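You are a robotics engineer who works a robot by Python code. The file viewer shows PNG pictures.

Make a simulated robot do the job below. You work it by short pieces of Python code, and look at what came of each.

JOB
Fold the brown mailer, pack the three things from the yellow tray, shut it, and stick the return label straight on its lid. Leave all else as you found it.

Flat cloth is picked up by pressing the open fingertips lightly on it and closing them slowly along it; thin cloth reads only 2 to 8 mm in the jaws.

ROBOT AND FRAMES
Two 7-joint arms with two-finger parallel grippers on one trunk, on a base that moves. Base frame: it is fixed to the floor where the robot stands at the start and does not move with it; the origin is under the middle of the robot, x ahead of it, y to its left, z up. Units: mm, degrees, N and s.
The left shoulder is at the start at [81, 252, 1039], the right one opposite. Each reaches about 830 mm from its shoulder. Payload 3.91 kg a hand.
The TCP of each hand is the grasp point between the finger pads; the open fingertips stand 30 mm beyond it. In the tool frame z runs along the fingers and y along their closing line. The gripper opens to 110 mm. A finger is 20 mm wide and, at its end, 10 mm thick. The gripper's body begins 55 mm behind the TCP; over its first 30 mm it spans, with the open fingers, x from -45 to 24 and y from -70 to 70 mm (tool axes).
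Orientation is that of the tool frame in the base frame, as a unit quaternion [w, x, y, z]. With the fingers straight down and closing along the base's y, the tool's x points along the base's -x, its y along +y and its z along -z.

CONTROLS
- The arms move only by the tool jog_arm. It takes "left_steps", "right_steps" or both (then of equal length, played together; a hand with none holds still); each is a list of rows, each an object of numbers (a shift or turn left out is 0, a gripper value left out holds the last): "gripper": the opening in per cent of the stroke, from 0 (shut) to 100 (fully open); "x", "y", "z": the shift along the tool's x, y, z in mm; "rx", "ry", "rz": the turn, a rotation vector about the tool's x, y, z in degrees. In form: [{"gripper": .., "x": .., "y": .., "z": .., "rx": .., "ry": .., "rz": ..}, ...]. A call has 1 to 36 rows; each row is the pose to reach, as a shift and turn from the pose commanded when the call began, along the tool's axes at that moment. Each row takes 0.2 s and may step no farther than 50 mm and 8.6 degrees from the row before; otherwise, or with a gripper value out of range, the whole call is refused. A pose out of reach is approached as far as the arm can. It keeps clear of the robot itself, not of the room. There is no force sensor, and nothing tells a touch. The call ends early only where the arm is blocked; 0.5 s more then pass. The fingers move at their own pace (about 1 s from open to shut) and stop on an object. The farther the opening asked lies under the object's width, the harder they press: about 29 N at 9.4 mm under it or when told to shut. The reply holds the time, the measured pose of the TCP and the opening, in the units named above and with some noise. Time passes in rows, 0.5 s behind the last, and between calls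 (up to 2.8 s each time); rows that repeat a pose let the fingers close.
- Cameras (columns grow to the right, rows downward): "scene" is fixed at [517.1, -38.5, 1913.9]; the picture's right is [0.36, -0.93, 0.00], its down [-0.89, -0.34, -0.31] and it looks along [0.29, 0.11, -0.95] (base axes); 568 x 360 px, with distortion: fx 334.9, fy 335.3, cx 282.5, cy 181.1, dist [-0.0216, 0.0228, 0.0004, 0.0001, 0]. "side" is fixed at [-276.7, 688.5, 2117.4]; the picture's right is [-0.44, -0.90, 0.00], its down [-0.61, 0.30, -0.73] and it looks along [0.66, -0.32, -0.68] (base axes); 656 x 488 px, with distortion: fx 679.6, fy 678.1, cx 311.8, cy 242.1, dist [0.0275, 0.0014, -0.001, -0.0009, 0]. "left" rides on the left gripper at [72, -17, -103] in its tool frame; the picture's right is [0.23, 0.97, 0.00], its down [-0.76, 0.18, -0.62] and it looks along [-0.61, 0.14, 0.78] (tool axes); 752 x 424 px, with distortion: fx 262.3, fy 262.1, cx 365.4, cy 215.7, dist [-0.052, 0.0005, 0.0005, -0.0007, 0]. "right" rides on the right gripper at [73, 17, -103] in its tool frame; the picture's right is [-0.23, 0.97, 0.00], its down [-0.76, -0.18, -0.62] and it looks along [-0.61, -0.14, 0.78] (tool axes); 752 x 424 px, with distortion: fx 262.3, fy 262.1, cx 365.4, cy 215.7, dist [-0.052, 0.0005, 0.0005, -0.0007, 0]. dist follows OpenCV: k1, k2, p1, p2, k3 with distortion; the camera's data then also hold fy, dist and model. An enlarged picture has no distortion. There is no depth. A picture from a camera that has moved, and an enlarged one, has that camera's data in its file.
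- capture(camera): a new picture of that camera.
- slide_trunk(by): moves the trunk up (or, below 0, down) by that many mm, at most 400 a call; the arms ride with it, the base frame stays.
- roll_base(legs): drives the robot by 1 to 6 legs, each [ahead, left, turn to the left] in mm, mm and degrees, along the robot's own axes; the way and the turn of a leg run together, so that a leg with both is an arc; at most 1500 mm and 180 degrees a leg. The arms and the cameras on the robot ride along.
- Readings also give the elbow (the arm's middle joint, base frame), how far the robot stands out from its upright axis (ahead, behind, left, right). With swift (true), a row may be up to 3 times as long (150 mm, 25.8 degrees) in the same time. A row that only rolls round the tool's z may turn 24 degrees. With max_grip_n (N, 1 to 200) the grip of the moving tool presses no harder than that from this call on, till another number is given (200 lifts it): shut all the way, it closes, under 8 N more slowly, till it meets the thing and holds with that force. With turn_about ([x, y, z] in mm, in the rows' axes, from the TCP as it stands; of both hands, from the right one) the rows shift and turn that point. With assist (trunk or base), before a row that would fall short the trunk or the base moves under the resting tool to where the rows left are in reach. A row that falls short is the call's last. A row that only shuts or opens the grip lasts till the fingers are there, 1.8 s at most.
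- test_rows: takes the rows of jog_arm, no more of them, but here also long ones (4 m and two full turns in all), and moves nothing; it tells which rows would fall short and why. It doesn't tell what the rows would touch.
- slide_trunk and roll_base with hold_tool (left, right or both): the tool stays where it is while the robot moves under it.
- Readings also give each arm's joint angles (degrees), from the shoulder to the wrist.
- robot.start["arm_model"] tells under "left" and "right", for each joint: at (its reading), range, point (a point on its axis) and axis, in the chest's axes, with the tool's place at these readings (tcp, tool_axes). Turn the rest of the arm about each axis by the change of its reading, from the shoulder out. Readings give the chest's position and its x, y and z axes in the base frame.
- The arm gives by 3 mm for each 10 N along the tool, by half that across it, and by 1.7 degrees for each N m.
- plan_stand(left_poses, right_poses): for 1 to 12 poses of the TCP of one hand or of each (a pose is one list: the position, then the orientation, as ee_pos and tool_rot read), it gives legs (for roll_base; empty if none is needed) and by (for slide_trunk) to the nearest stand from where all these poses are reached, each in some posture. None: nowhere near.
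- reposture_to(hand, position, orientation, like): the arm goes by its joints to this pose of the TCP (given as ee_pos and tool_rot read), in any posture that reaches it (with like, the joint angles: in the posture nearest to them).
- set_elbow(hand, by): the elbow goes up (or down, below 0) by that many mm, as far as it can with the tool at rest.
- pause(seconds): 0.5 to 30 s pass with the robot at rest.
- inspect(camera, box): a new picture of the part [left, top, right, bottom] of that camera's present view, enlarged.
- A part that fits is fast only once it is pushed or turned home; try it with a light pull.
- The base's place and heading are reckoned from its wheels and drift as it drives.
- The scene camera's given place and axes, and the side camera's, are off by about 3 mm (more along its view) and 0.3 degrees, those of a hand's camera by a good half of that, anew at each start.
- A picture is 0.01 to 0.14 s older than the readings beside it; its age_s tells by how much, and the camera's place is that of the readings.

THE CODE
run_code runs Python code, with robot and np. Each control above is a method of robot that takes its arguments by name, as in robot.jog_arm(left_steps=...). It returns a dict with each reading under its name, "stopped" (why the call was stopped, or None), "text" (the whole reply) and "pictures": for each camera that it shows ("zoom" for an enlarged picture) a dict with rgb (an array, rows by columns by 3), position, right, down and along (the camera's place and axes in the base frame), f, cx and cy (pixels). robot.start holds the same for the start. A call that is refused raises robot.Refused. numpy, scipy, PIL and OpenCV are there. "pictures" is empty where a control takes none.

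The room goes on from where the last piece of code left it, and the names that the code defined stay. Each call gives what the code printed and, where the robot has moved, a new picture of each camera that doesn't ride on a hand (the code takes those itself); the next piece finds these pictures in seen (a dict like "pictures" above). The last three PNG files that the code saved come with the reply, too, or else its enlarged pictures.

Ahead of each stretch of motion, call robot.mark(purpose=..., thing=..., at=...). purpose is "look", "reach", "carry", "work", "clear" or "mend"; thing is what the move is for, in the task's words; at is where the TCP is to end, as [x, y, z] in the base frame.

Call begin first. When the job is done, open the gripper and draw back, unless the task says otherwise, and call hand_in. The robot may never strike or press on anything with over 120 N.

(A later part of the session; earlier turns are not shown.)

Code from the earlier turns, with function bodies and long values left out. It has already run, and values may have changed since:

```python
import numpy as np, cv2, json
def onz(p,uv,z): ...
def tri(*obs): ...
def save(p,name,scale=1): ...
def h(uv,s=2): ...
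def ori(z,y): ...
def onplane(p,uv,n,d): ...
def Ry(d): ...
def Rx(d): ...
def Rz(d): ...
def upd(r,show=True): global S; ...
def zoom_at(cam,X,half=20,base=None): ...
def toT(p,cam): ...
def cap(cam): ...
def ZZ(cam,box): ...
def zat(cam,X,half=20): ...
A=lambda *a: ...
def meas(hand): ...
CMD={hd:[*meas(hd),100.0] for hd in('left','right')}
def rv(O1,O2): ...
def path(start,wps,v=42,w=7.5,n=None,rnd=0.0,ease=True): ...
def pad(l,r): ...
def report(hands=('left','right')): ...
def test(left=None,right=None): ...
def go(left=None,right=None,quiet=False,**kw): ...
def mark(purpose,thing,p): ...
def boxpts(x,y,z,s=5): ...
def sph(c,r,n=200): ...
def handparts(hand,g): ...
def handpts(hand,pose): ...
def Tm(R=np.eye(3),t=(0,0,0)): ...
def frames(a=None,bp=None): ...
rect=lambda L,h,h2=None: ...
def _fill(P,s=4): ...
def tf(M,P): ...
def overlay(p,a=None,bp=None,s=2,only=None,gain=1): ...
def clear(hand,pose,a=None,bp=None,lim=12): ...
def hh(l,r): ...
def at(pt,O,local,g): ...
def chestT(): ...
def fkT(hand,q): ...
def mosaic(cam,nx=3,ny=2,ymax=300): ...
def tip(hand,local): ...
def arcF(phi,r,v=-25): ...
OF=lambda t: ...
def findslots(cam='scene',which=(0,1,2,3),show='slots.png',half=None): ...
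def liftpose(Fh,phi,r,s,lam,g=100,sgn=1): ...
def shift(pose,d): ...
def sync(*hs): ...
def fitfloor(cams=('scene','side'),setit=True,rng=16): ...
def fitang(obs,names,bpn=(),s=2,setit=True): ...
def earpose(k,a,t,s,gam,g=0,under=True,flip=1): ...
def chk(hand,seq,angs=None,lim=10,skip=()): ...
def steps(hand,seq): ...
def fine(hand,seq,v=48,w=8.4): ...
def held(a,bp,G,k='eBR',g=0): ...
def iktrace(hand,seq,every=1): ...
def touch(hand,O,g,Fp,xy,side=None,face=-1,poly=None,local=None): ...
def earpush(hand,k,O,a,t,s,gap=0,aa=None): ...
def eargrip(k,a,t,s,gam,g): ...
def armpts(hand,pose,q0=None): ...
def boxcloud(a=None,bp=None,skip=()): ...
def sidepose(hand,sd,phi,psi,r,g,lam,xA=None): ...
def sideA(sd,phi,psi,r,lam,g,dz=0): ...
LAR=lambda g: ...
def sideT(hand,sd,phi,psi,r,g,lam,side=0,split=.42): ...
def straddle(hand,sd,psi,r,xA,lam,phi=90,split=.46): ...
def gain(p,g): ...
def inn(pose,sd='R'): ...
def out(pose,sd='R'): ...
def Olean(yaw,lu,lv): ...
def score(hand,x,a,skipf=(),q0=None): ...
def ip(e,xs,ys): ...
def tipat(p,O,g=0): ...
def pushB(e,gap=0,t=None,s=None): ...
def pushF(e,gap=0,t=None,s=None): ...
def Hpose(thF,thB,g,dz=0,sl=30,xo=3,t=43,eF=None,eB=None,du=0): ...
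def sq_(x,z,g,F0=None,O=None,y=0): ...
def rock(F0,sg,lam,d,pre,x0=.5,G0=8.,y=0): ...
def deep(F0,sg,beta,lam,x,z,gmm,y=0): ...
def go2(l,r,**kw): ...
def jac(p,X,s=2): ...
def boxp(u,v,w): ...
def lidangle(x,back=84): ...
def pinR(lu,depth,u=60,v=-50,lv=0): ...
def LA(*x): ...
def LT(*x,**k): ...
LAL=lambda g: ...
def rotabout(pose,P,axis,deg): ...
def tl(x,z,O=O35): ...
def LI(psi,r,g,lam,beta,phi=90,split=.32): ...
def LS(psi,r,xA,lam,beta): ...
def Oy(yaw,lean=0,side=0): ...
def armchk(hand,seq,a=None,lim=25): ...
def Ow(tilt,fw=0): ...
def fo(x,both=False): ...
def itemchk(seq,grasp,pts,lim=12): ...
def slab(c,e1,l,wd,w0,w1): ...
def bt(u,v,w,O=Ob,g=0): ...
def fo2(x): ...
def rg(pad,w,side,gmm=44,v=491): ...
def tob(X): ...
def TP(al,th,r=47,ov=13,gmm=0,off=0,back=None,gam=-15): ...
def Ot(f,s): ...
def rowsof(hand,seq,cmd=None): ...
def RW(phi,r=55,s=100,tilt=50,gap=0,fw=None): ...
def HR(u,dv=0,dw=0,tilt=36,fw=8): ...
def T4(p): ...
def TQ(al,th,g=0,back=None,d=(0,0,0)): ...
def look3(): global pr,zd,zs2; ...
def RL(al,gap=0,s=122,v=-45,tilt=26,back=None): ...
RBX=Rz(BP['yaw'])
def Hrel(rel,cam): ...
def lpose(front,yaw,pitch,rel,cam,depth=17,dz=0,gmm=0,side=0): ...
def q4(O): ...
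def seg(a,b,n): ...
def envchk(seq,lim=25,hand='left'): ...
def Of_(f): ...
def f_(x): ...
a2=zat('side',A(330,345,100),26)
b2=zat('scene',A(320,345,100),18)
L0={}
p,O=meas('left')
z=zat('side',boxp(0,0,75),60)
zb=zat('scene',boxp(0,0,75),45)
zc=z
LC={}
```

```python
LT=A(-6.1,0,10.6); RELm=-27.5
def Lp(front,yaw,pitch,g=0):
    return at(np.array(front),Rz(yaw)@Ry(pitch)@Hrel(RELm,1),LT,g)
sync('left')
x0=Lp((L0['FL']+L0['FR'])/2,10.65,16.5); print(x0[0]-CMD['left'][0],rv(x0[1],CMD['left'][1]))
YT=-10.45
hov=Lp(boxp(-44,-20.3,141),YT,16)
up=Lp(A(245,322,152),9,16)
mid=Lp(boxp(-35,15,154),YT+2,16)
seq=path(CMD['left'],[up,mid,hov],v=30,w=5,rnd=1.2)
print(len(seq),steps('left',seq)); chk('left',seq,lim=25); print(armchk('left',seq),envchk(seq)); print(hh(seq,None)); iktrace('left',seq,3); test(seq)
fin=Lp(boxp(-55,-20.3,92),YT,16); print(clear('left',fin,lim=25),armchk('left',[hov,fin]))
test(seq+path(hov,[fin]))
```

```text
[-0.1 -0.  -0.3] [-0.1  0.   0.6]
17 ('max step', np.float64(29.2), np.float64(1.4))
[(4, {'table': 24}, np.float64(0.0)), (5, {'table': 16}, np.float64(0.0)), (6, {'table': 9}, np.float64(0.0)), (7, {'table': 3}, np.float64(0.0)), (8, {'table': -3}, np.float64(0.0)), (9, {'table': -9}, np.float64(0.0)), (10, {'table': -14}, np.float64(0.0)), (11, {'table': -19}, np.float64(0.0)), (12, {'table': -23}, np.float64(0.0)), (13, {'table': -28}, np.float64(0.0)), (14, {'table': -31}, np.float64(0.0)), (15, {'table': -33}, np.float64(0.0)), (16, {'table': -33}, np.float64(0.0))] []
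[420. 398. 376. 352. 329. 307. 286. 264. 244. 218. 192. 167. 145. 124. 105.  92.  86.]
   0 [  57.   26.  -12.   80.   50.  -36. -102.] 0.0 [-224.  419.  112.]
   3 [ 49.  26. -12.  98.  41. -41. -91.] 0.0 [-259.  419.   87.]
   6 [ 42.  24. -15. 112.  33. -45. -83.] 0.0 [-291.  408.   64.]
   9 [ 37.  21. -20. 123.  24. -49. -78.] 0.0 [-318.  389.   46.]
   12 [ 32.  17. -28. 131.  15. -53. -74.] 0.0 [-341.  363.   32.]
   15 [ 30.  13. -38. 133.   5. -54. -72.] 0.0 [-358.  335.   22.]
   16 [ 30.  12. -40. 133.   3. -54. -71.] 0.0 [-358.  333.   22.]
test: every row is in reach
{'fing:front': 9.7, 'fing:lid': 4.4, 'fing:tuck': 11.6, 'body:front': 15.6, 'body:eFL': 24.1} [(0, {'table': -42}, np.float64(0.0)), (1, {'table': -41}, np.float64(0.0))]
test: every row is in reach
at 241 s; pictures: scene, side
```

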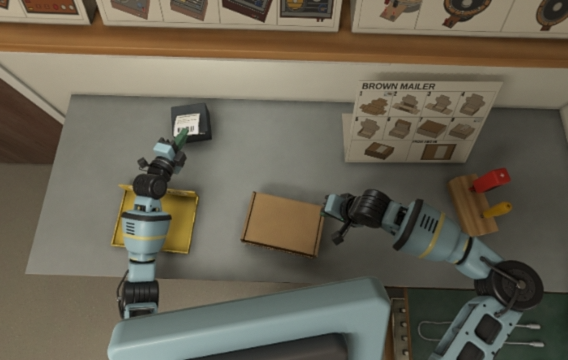

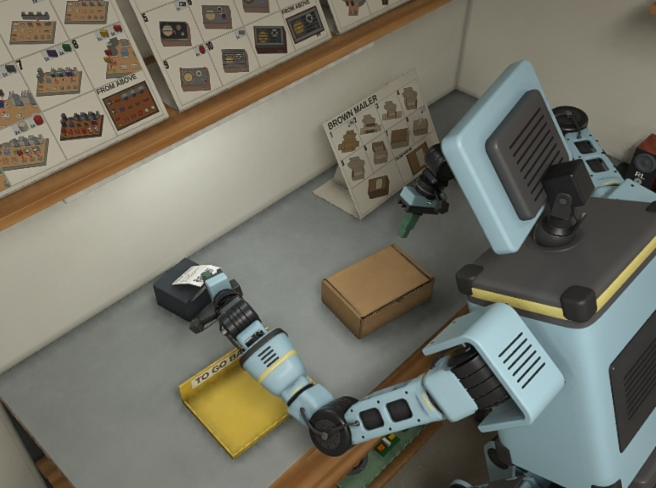

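```python
mark('carry','return label',hov[0])
go(left=seq)
a=zat('scene',boxp(0,0,90),45); save(a,'a.png',2)
b=zat('side',boxp(0,0,90),60); save(b,'b.png',2)
c=cap('right'); save(c,'c.png',2)
```

```text
TXT: ["left joints allow a turn about the tool's z of: [230.0, -20.0]"]
left at [-45.   23.3 144. ] err [-2.1  0.3  1.2] rot [-0.2 -0.2  0.2] open 0.0 q [ 23.   4. -33. 133.   8. -54. -86.] elb [-397.  283.   12.]
at 245 s; pictures: scene, side, a.png, b.png, c.png
```

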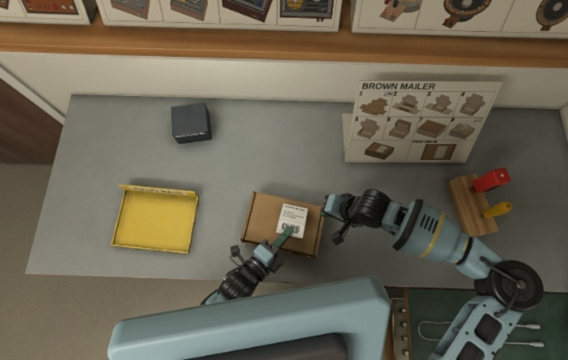

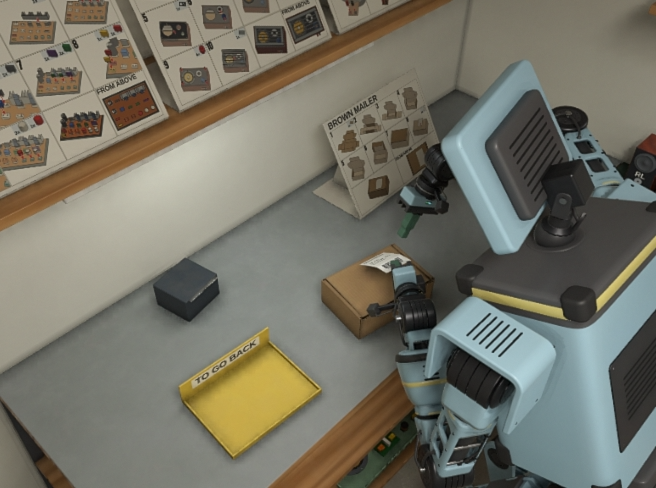

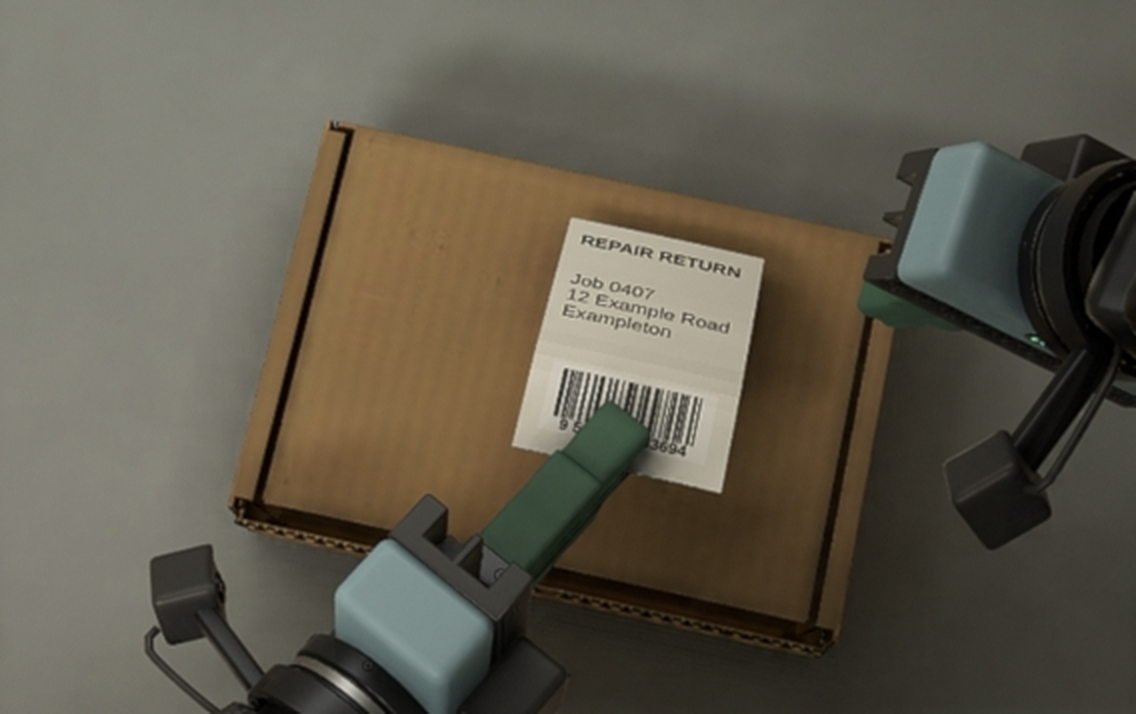

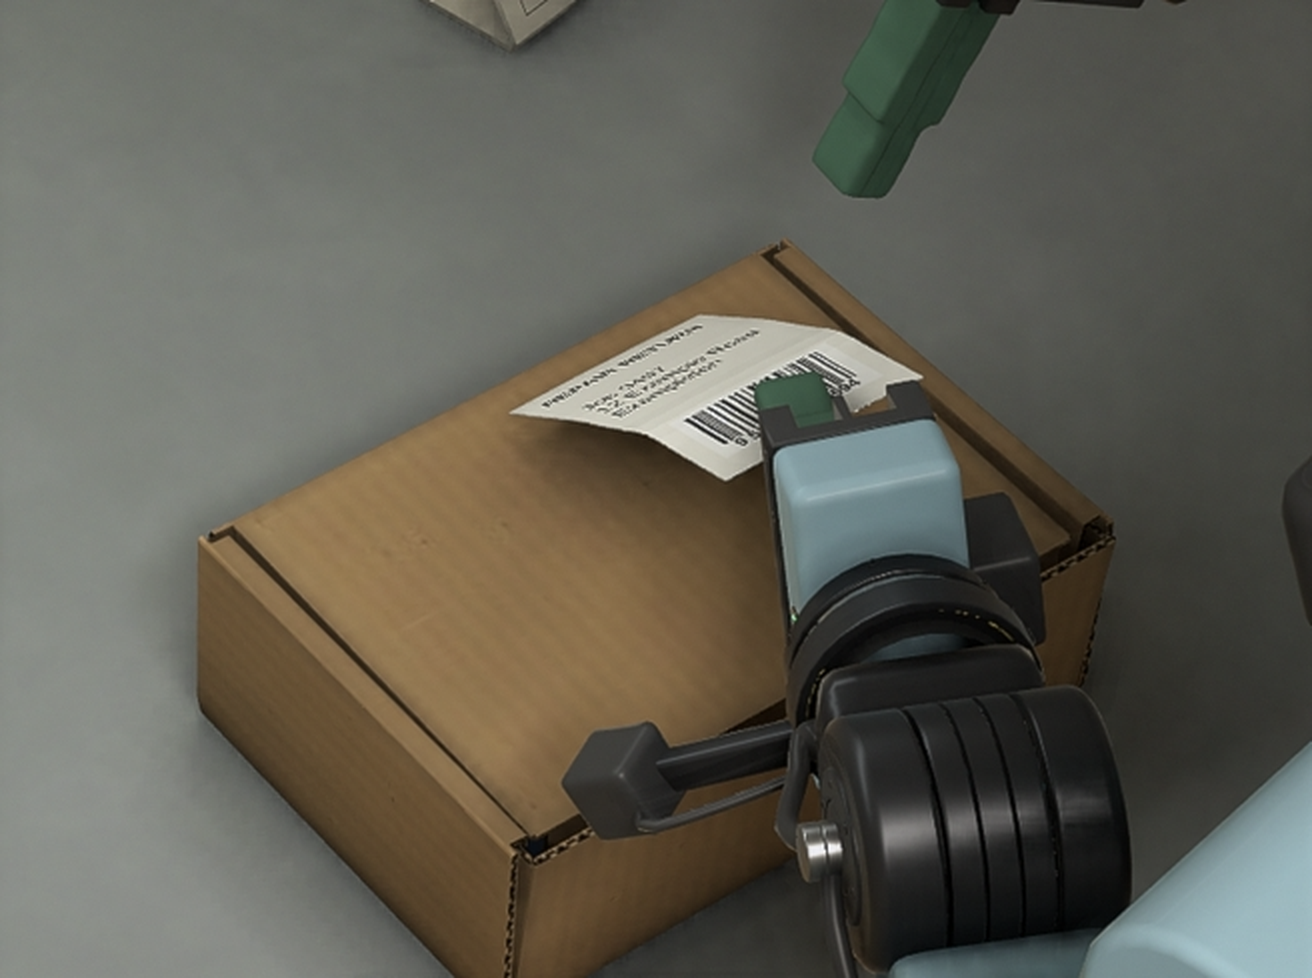

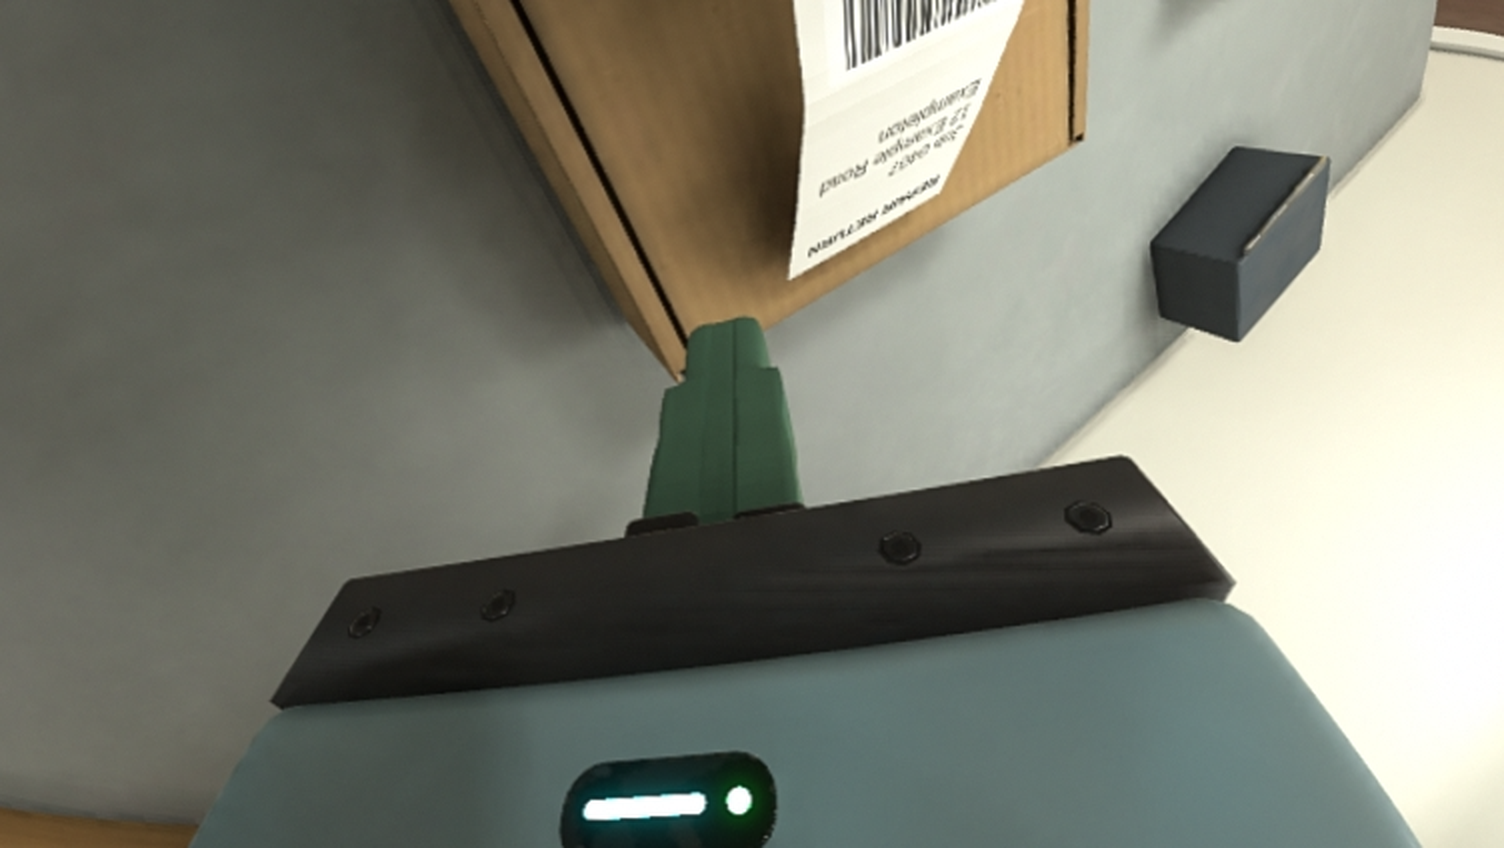

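```python
L1={}
for nm,ua,ub in [('BL',(571,218),(510,413)),('BR',(764,259),(700,315)),('FR',(722,492),(922,378)),('FL',(512,446),(725,480))]:
    X,r=tri((a,h(ua)),(b,h(ub))); L1[nm]=X; print(nm,tob(X),r)
print('BR3',tob(tri((a,h((764,259))),(b,h((700,315))),(c,h((789,279))))[0]),'BL3',tob(tri((a,h((571,218))),(b,h((510,413))),(c,h((940,193))))[0]))
for k1,k2 in(('BR','BL'),('FR','FL')):
    d=L1[k2]-L1[k1]; print(k1,k2,np.linalg.norm(d).round(1),np.degrees(np.arctan2(-d[0],d[1])).round(2))
for k1,k2 in(('FR','BR'),('FL','BL')):
    d=L1[k2]-L1[k1]; print(k1,k2,np.linalg.norm(d).round(1),np.degrees(np.arctan2(d[1],d[0])).round(2))
print('front by hand',tob(tip('left',LT)))
# edges of the lid in the same picture, by subpixel edge fits
def edgefit(p,P0,P1,half=5,n=40,sign=0,ch=None):
    g=p['rgb'].astype(float); g=g.sum(2) if ch is None else g@np.array(ch,float)
    from scipy.ndimage import map_coordinates,gaussian_filter1d
    P0,P1=np.array(h(P0)),np.array(h(P1)); d=(P1-P0)/np.linalg.norm(P1-P0); nn=np.array([-d[1],d[0]]); s=np.arange(-half,half+.01,.1); out=[]
    for t in np.linspace(.08,.92,n):
        Q=P0+t*(P1-P0)+np.outer(s,nn); pr=gaussian_filter1d(map_coordinates(g,[Q[:,1],Q[:,0]],order=3),5); gr=np.gradient(pr); gr=np.abs(gr) if sign==0 else gr*sign
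        out.append(Q[np.argmax(gr)])
    return np.array(out)
def yawof(X):
    X=X[:,:2]; m=X.mean(0); v=np.linalg.svd(X-m)[2][0]; r=(X-m)@np.array([-v[1],v[0]]); k=np.abs(r)<max(2.5*np.median(np.abs(r)),.05); m=X[k].mean(0); v=np.linalg.svd(X[k]-m)[2][0]
    return round(float((np.degrees(np.arctan2(v[1],v[0]))+45)%90-45),2),tob(np.r_[m,0])[:2]
print('label far',yawof(onz(a,edgefit(a,(571,218),(764,259),2),90)))
print('box back',yawof(onz(a,edgefit(a,(360,130),(870,240),3,ch=[1,0,-1]),76.7)))
print('box left',yawof(onz(a,edgefit(a,(328,125),(230,500),3,ch=[1,0,-1]),77.5)))
print('box right',yawof(onz(a,edgefit(a,(892,340),(838,630),3,ch=[1,0,-1]),77.5)))
```

```text
BL [56.  14.  88.2] [0.2, 0.2]
BR [ 56.2 -62.   88.4] [0.2, 0.2]
FR [-42.5 -62.5 139.5] [0.6, 0.6]
FL [-42.8  14.  140.9] [0.8, 0.8]
BR3 [ 56.6 -62.2  88.3] BL3 [56.9 13.7 87.8]
BR BL 76.0 -10.52
FR FL 76.5 -10.37
FR BR 111.1 -10.41
FL BL 112.0 -10.64
front by hand [-46.2 -20.4 142.2]
label far (-10.64, array([ 56.1, -24.2]))
box back (-10.66, array([77.1,  0.9]))
box left (-10.52, array([ -2.8, 117.3]))
box right (-10.41, array([ -17. , -116.9]))
at 245 s; pictures: none, as the robot has not moved
```

```python
sync('left')
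F0=A(-42.7,-24.2,140.2); P0=CMD['left'][0].copy(); O0=CMD['left'][1].copy()
def Lf(u,w,v=-20.3,g=0): return (P0+RBX@(A(u,v,w)-F0),O0,g)
lay=[Lf(-42.2,134,-20.6),Lf(-42,128),Lf(-45,123),Lf(-48.2,117),Lf(-51,110),Lf(-53,103),Lf(-54.2,96),Lf(-54.7,91.5)]
print(clear('left',lay[-1],lim=20)); test(lay)
def lidw(u): return 76.7-(76.8-u)*5/149.6
def RP(u,gap,tilt=0,g=38,v=-20.3,pit=0): return tipat(boxp(u,v,lidw(u)+gap),RBX@Ry(pit)@Rx(tilt)@ori([0,0,-1],[0,1,0]),g)
for pit in(0,10):
    s=path(CMD['right'],[RP(38,30,pit=pit),RP(38,0,pit=pit)],v=30,w=7)
    iktrace('right',s,2); print(hh([lay[-1]],s)); test(right=s)
print(robot.start['arm_model']['right'])
```

```text
{'fing:front': 10.2, 'fing:lid': 6.1, 'fing:tuck': 12.1, 'body:front': 18.8}
test: every row is in reach
   0 [118.  42. -97. 107.  95. -62.  81.] 0.0 [-153. -424.  362.]
   2 [116.  28. -96.  98.  93. -74.  83.] 0.0 [-114. -357.  359.]
   4 [117.  14. -98.  85.  94. -83.  81.] 0.0 [ -91. -279.  361.]
   6 [113.  14. -99.  84.  91. -81.  81.] 0.0 [ -91. -278.  341.]
[98. 84. 71. 63. 61. 61. 56.]
test: every row is in reach
   0 [117.  41. -97. 106.  96. -62.  80.] 0.0 [-153. -423.  361.]
   2 [115.  28. -95.  93.  99. -76.  78.] 0.0 [-112. -353.  355.]
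   4 [116.  12. -98.  75. 103. -86.  72.] 0.0 [ -89. -268.  355.]
   6 [112.  12. -98.  74. 101. -85.  72.] 0.0 [ -89. -265.  336.]
[98. 85. 72. 64. 62. 62. 63.]
test: every row is in reach
{'at': [115.82, 36.4, -59.12, 123.71, 99.82, -115.16, 87.79], 'range': [[-66.0, 170.0], [-23.0, 147.0], [-147.0, 147.0], [2.0, 144.0], [-164.0, 164.0], [-115.0, 115.0], [-172.0, 172.0]], 'point': [[20.0, -182.0, 0.0], [20.0, -252.0, 0.0], [92.3, -311.2, 35.0], [268.2, -428.8, 137.2], [269.8, -343.2, 194.1], [226.7, -154.4, 272.3], [257.1, -154.3, 226.5]], 'axis': [[0.0, -1.0, 0.0], [0.4356, 0.0, -0.9001], [0.7245, -0.5934, 0.3506], [-0.648, -0.4131, 0.6399], [-0.2067, 0.904, 0.3743], [0.8329, -0.0382, 0.5521], [0.5526, 0.0011, -0.8335]], 'slides': [False, False, False, False, False, False, False], 'tcp': [331.7, -154.2, 114.0], 'tool_axes': [[-0.8335, -0.0004, -0.5526], [-0.0009, 1.0, 0.0007], [0.5526, 0.0011, -0.8335]]}
at 245 s; pictures: scene, side
```

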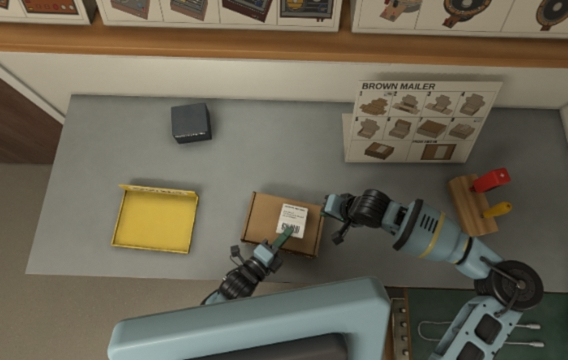

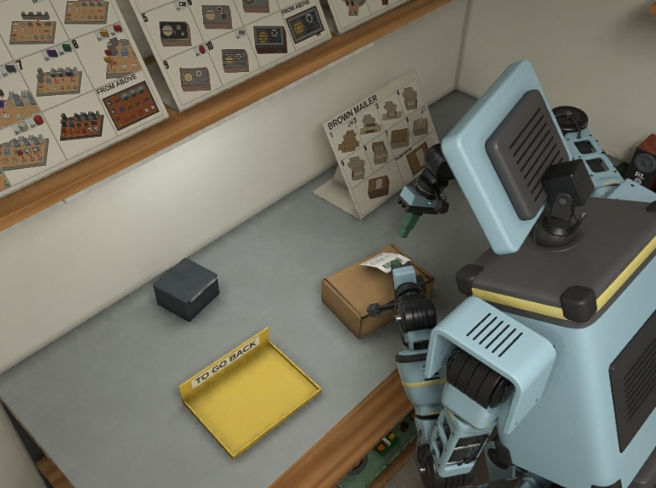

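```python
mark('carry','return label',lay[-1][0])
go(left=lay)
a=zat('scene',boxp(0,0,80),45); save(a,'a.png',2)
b=zat('side',boxp(0,-20,80),36); save(b,'b.png',2)
c=cap('left'); save(c,'c.png',2)
```

```text
TXT: ["left joints allow a turn about the tool's z of: [220.0, -20.0]"]
left at [-52.4  29.2  96. ] err [ 3.7 -0.2  0.7] rot [-0.  -0.1  0.1] open 0.0 q [ 17.   7. -32. 129.   9. -44. -88.] elb [-429.  308.   14.]
at 247 s; pictures: scene, side, a.png, b.png, c.png
```

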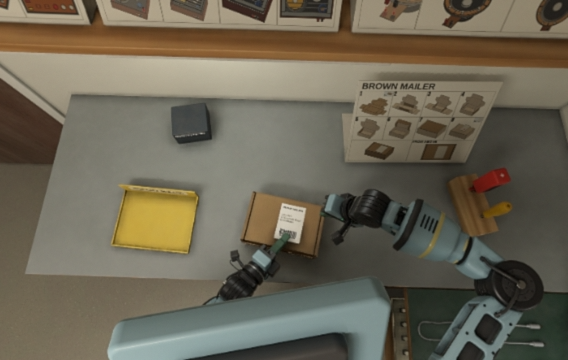

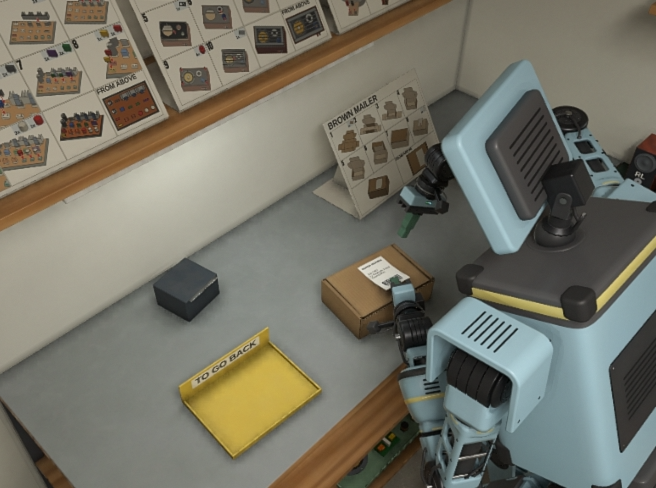

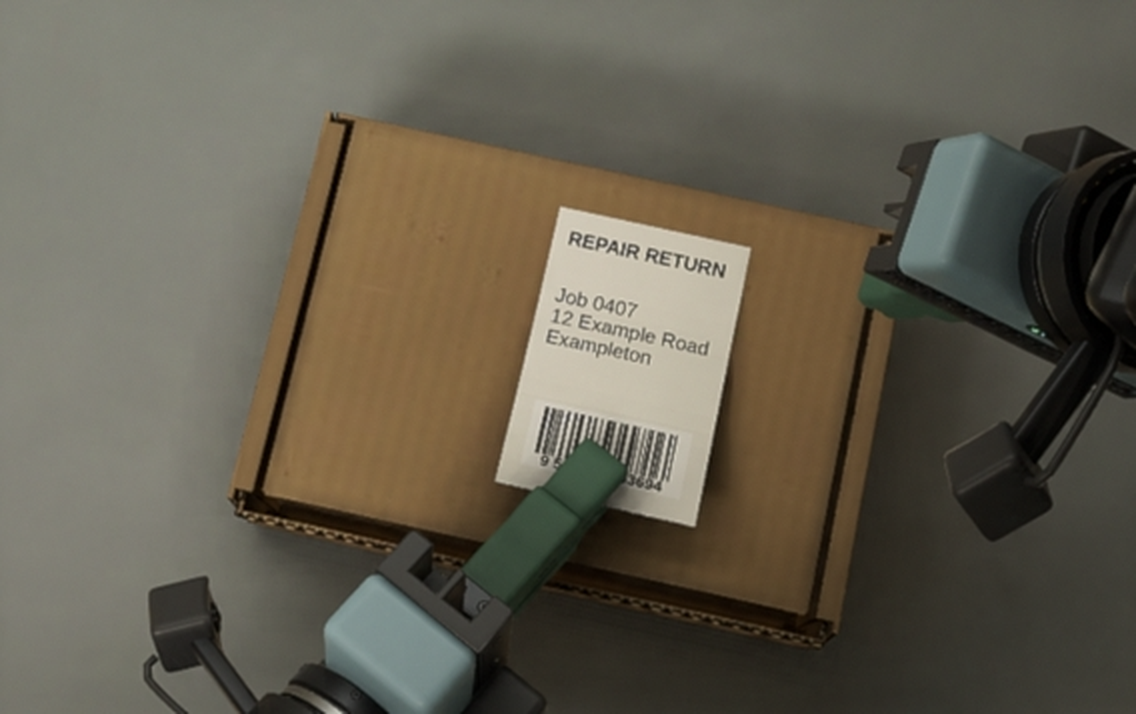

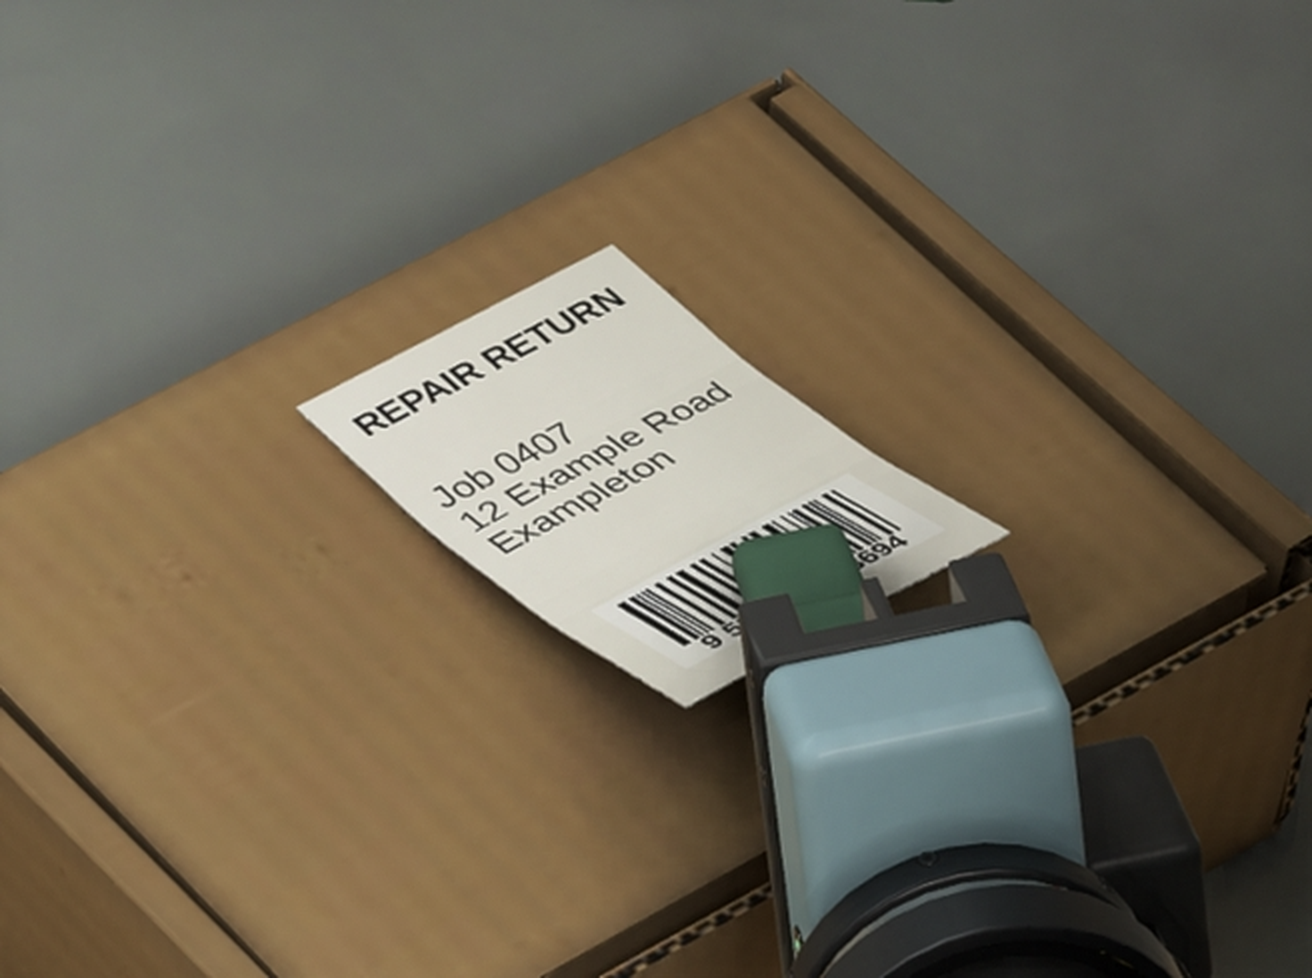

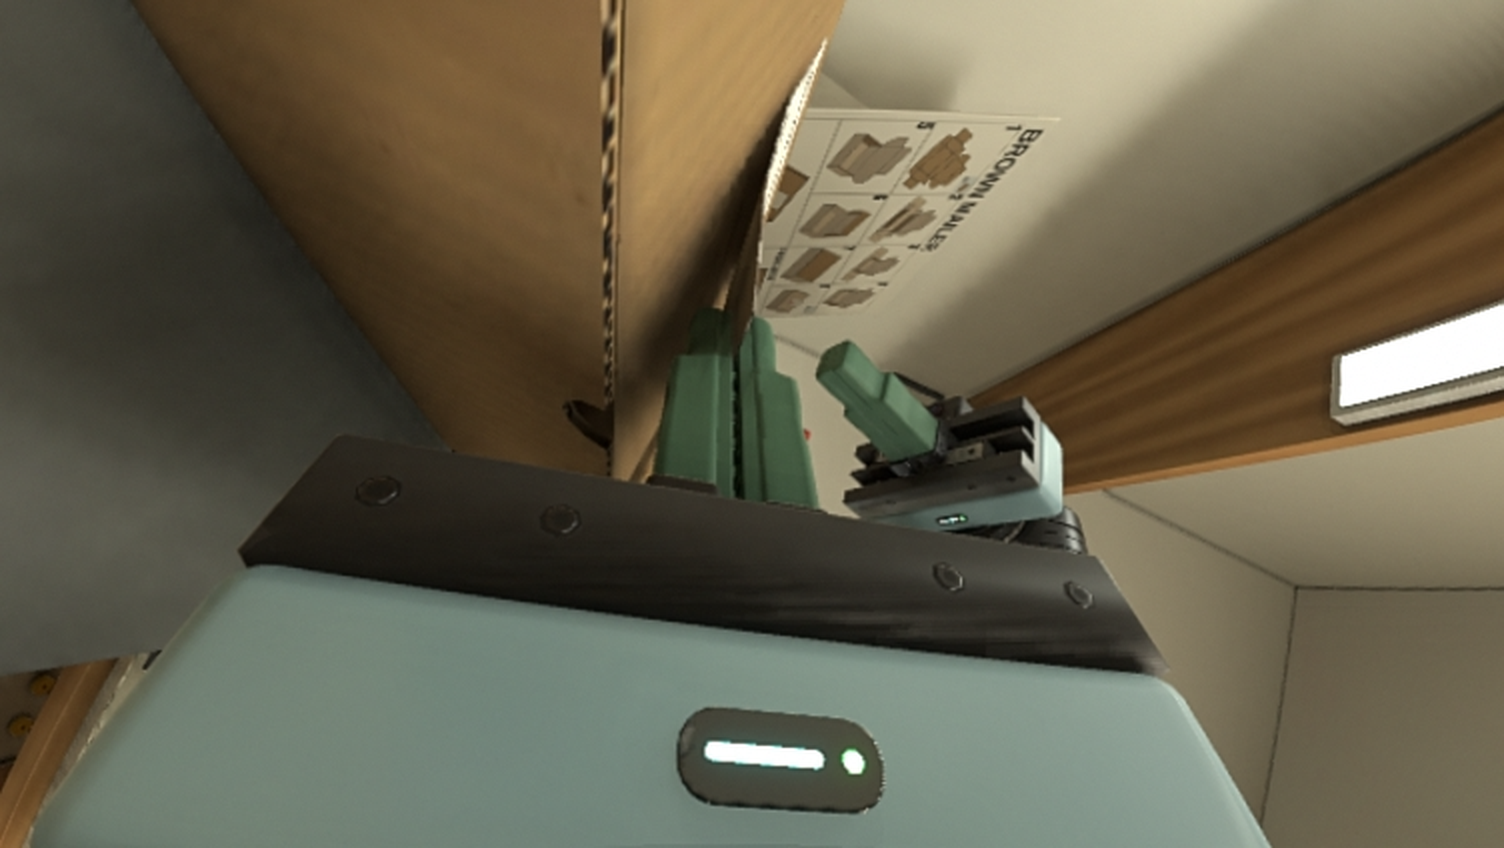

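```python
L2={}
for nm,ua,ub in [('BL',(560,207),(297,408)),('BR',(751,248),(612,244)),('FR',(696,526),(1010,533)),('FL',(495,481),(686,708))]:
    X,r=tri((a,h(ua)),(b,h(ub))); L2[nm]=X; print(nm,tob(X),r)
for k1,k2 in(('BR','BL'),('FR','FL')):
    d=L2[k2]-L2[k1]; print(k1,k2,np.linalg.norm(d).round(1),np.degrees(np.arctan2(-d[0],d[1])).round(2))
for k1,k2 in(('FR','BR'),('FL','BL')):
    d=L2[k2]-L2[k1]; print(k1,k2,np.linalg.norm(d).round(1),np.degrees(np.arctan2(d[1],d[0])).round(2))
print('label far',yawof(onz(a,edgefit(a,(560,207),(751,248),2),76.5)))
print('box back',yawof(onz(a,edgefit(a,(360,122),(870,232),3,ch=[1,0,-1]),76.7)))
report()
```

```text
BL [58.9 19.  76.6] [0.1, 0.1]
BR [ 59.2 -57.1  76.5] [0.3, 0.3]
FR [-52.6 -57.5  92.1] [0.4, 0.4]
FL [-52.8  18.9  92.9] [0.3, 0.3]
BR BL 76.1 -10.43
FR FL 76.4 -10.5
FR BR 112.9 -10.44
FL BL 112.9 -10.63
label far (-10.66, array([ 59.2, -20. ]))
box back (-10.69, array([77. ,  2.3]))
left at [-52.4  29.2  96. ] err [ 3.7 -0.2  0.7] rot [-0.  -0.1  0.1] open 0.0 q [ 17.   7. -32. 129.   9. -44. -88.] elb [-429.  308.   14.]
right at [ 25.  -99.9 160.1] err [-0.6  0.1 -1.9] rot [ 0.3 -0.1 -0.1] open 0.0 q [ 119.   45. -100.  109.   96.  -58.   80.] elb [-166. -438.  366.]
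at 247 s; pictures: none, as the robot has not moved
```

```python
sync('right')
VL=-19.2
s=path(CMD['right'],[RP(40,32,v=VL-6,tilt=2),RP(40,5,v=VL)],v=26,w=6,rnd=.7)
print(len(s),steps('right',s),hh(None,s)); chk('right',s,lim=8)
mark('reach','return label',s[-1][0])
go(right=s)
for sg in(1,-1): print(tob(tip('right',[0,sg*26,30])))
b=zat('side',boxp(10,-20,90),36); save(b,'b.png',2)
c=cap('left'); save(c,'c.png',2)
d=cap('right'); save(d,'d.png',2)
```

```text
7 ('max step', np.float64(21.3), np.float64(5.6)) [98. 85. 74. 66. 62. 63. 61.]
   6 {'fing:lid': 6.1}
TXT: ["right joints allow a turn about the tool's z of: [90.0, -250.0]"]
right at [ 46.2  -1.7 111.8] err [2.  1.  1.3] rot [-0.2 -0.1  0.3] open 42.3 q [ 119.   13. -106.   84.   97.  -76.   80.] elb [ -91. -273.  371.]
[42.   8.3 81.9]
[ 41.8 -43.7  81.7]
at 248 s; pictures: scene, side, b.png, c.png, d.png
```

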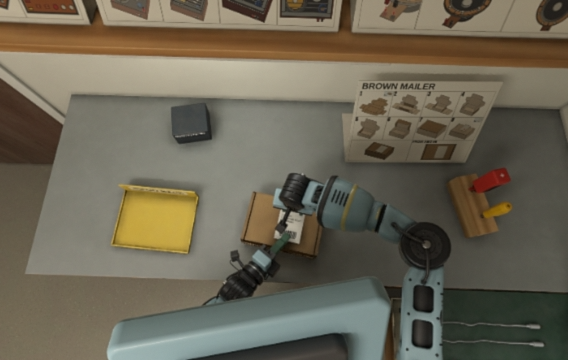

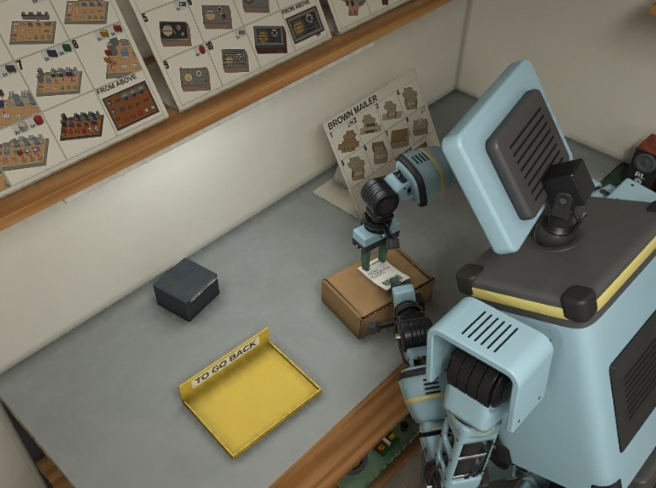

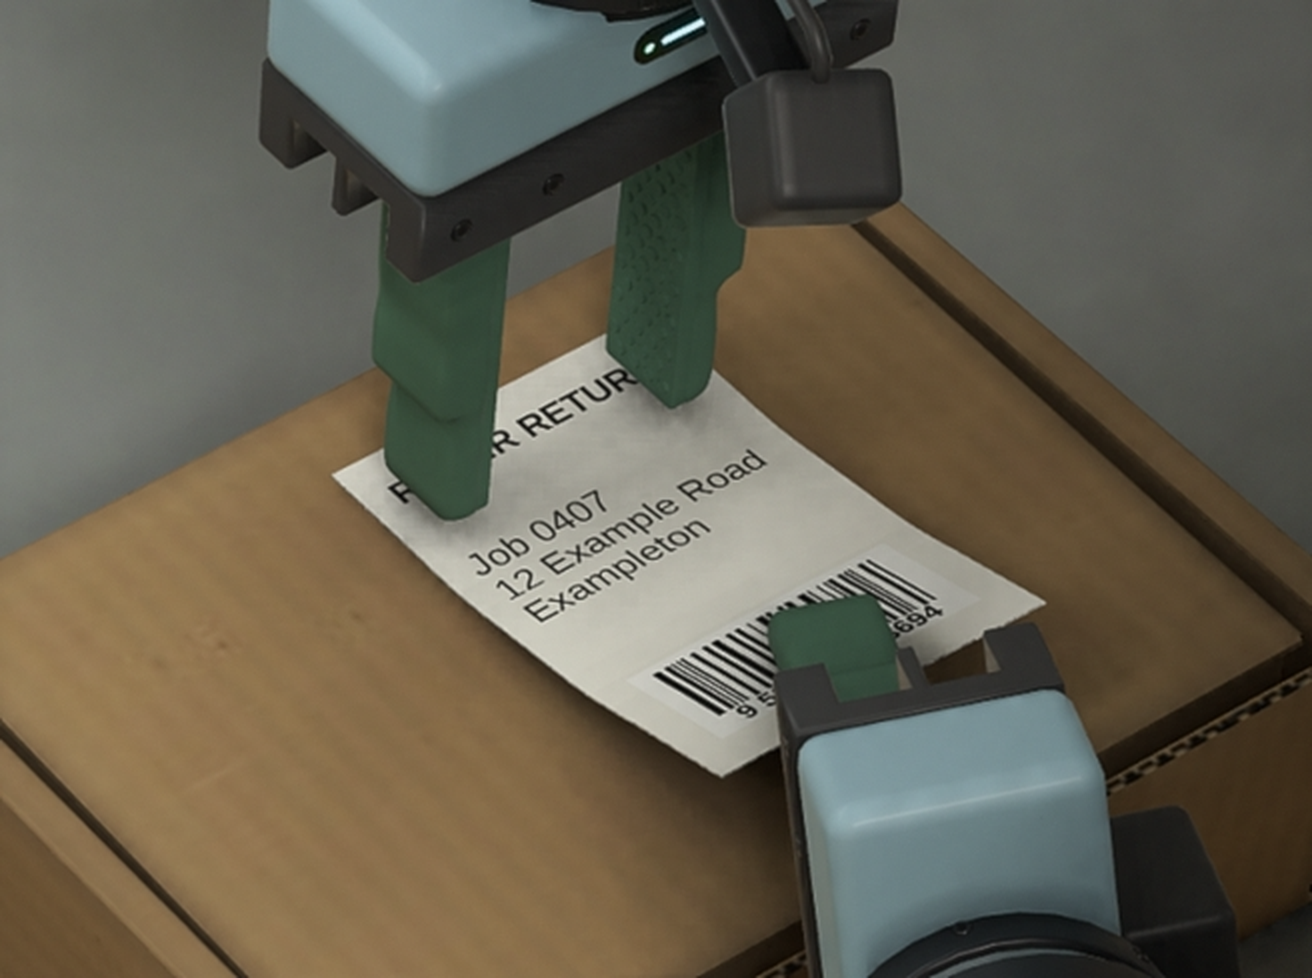

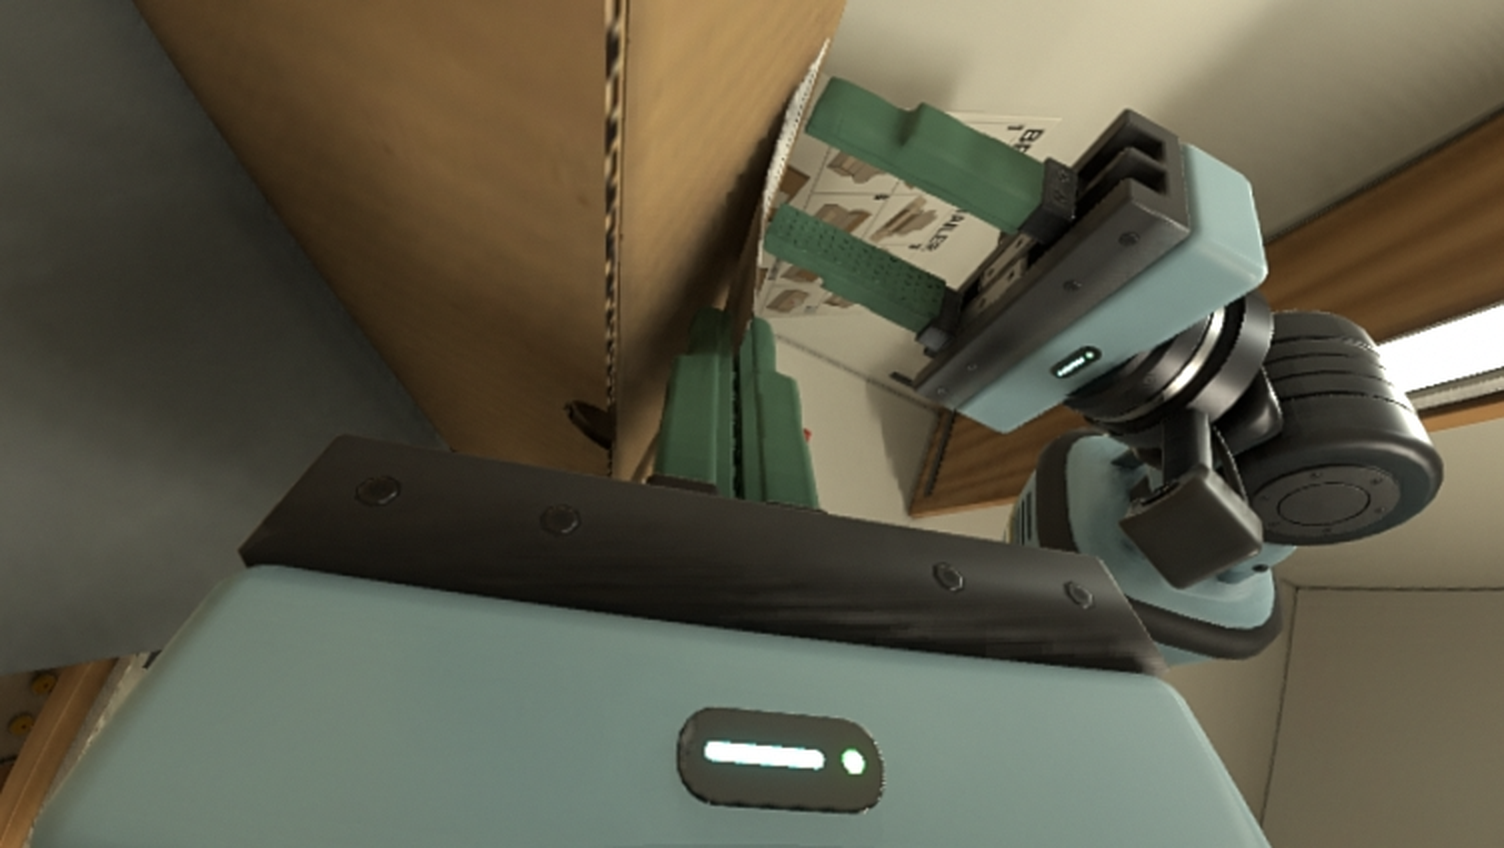

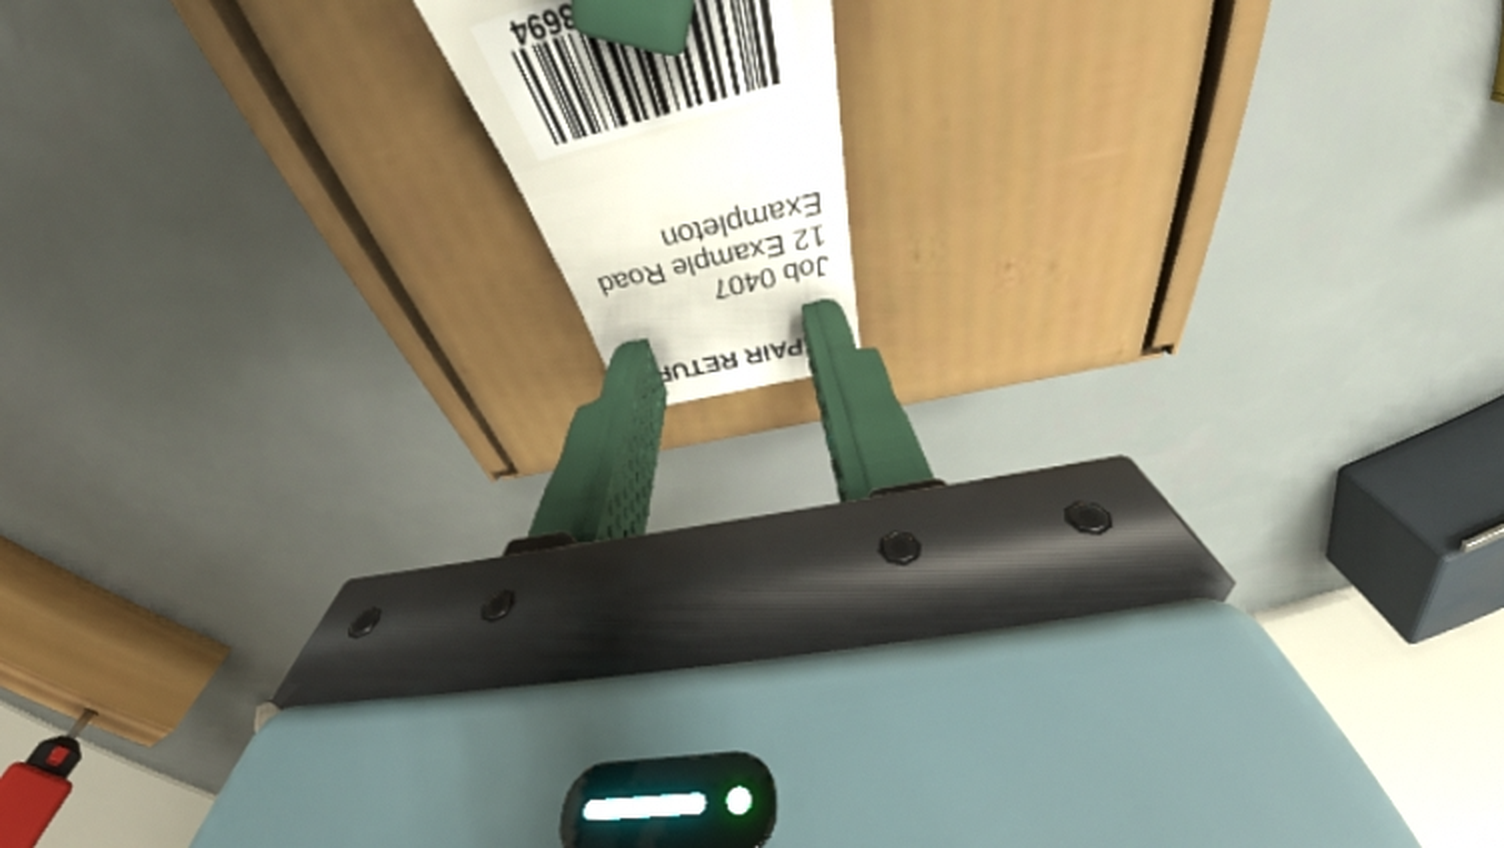

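```python
sync('right'); R0=list(CMD['right'])
s=[shift(R0,[0,0,-4]),shift(R0,[0,0,-7]),shift(R0,[0,0,-9])]
mark('work','return label',s[-1][0])
go(right=s)
for sg in(1,-1): print(tob(tip('right',[0,sg*26,30])))
b=zat('side',boxp(10,-20,90),36); save(b,'b.png',2)
c=cap('left'); save(c,'c.png',2)
# plan the left release
sync('left'); Lq=list(CMD['left'])
zt=Lq[1][:,2]
rel=[(Lq[0]+A(0,0,1.5),Lq[1],7),(Lq[0]+A(0,0,2),Lq[1],7),(Lq[0]+A(0,0,2)-12*zt,Lq[1],7),(Lq[0]+A(0,0,1)-30*zt,Lq[1],7)]
for x in rel: print(clear('left',x,lim=12))
```

```text
TXT: ["right joints allow a turn about the tool's z of: [90.0, -250.0]"]
right at [ 44.8  -1.6 106.3] err [-1.5  0.1  3.5] rot [ 0.2  0.2 -0.1] open 42.3 q [ 118.   13. -106.   83.   97.  -76.   80.] elb [ -91. -269.  367.]
[40.4  8.  76.3]
[ 40.2 -44.   76.3]
{'fing:front': 9.2, 'fing:lid': 4.2, 'fing:tuck': 11.1}
{'fing:front': 9.7, 'fing:lid': 4.7, 'fing:tuck': 11.6}
{'fing:front': 9.7, 'fing:lid': 7.7, 'fing:tuck': 11.7}
{'fing:front': 9.8, 'fing:lid': 11.3}
at 249 s; pictures: scene, side, b.png, c.png
```

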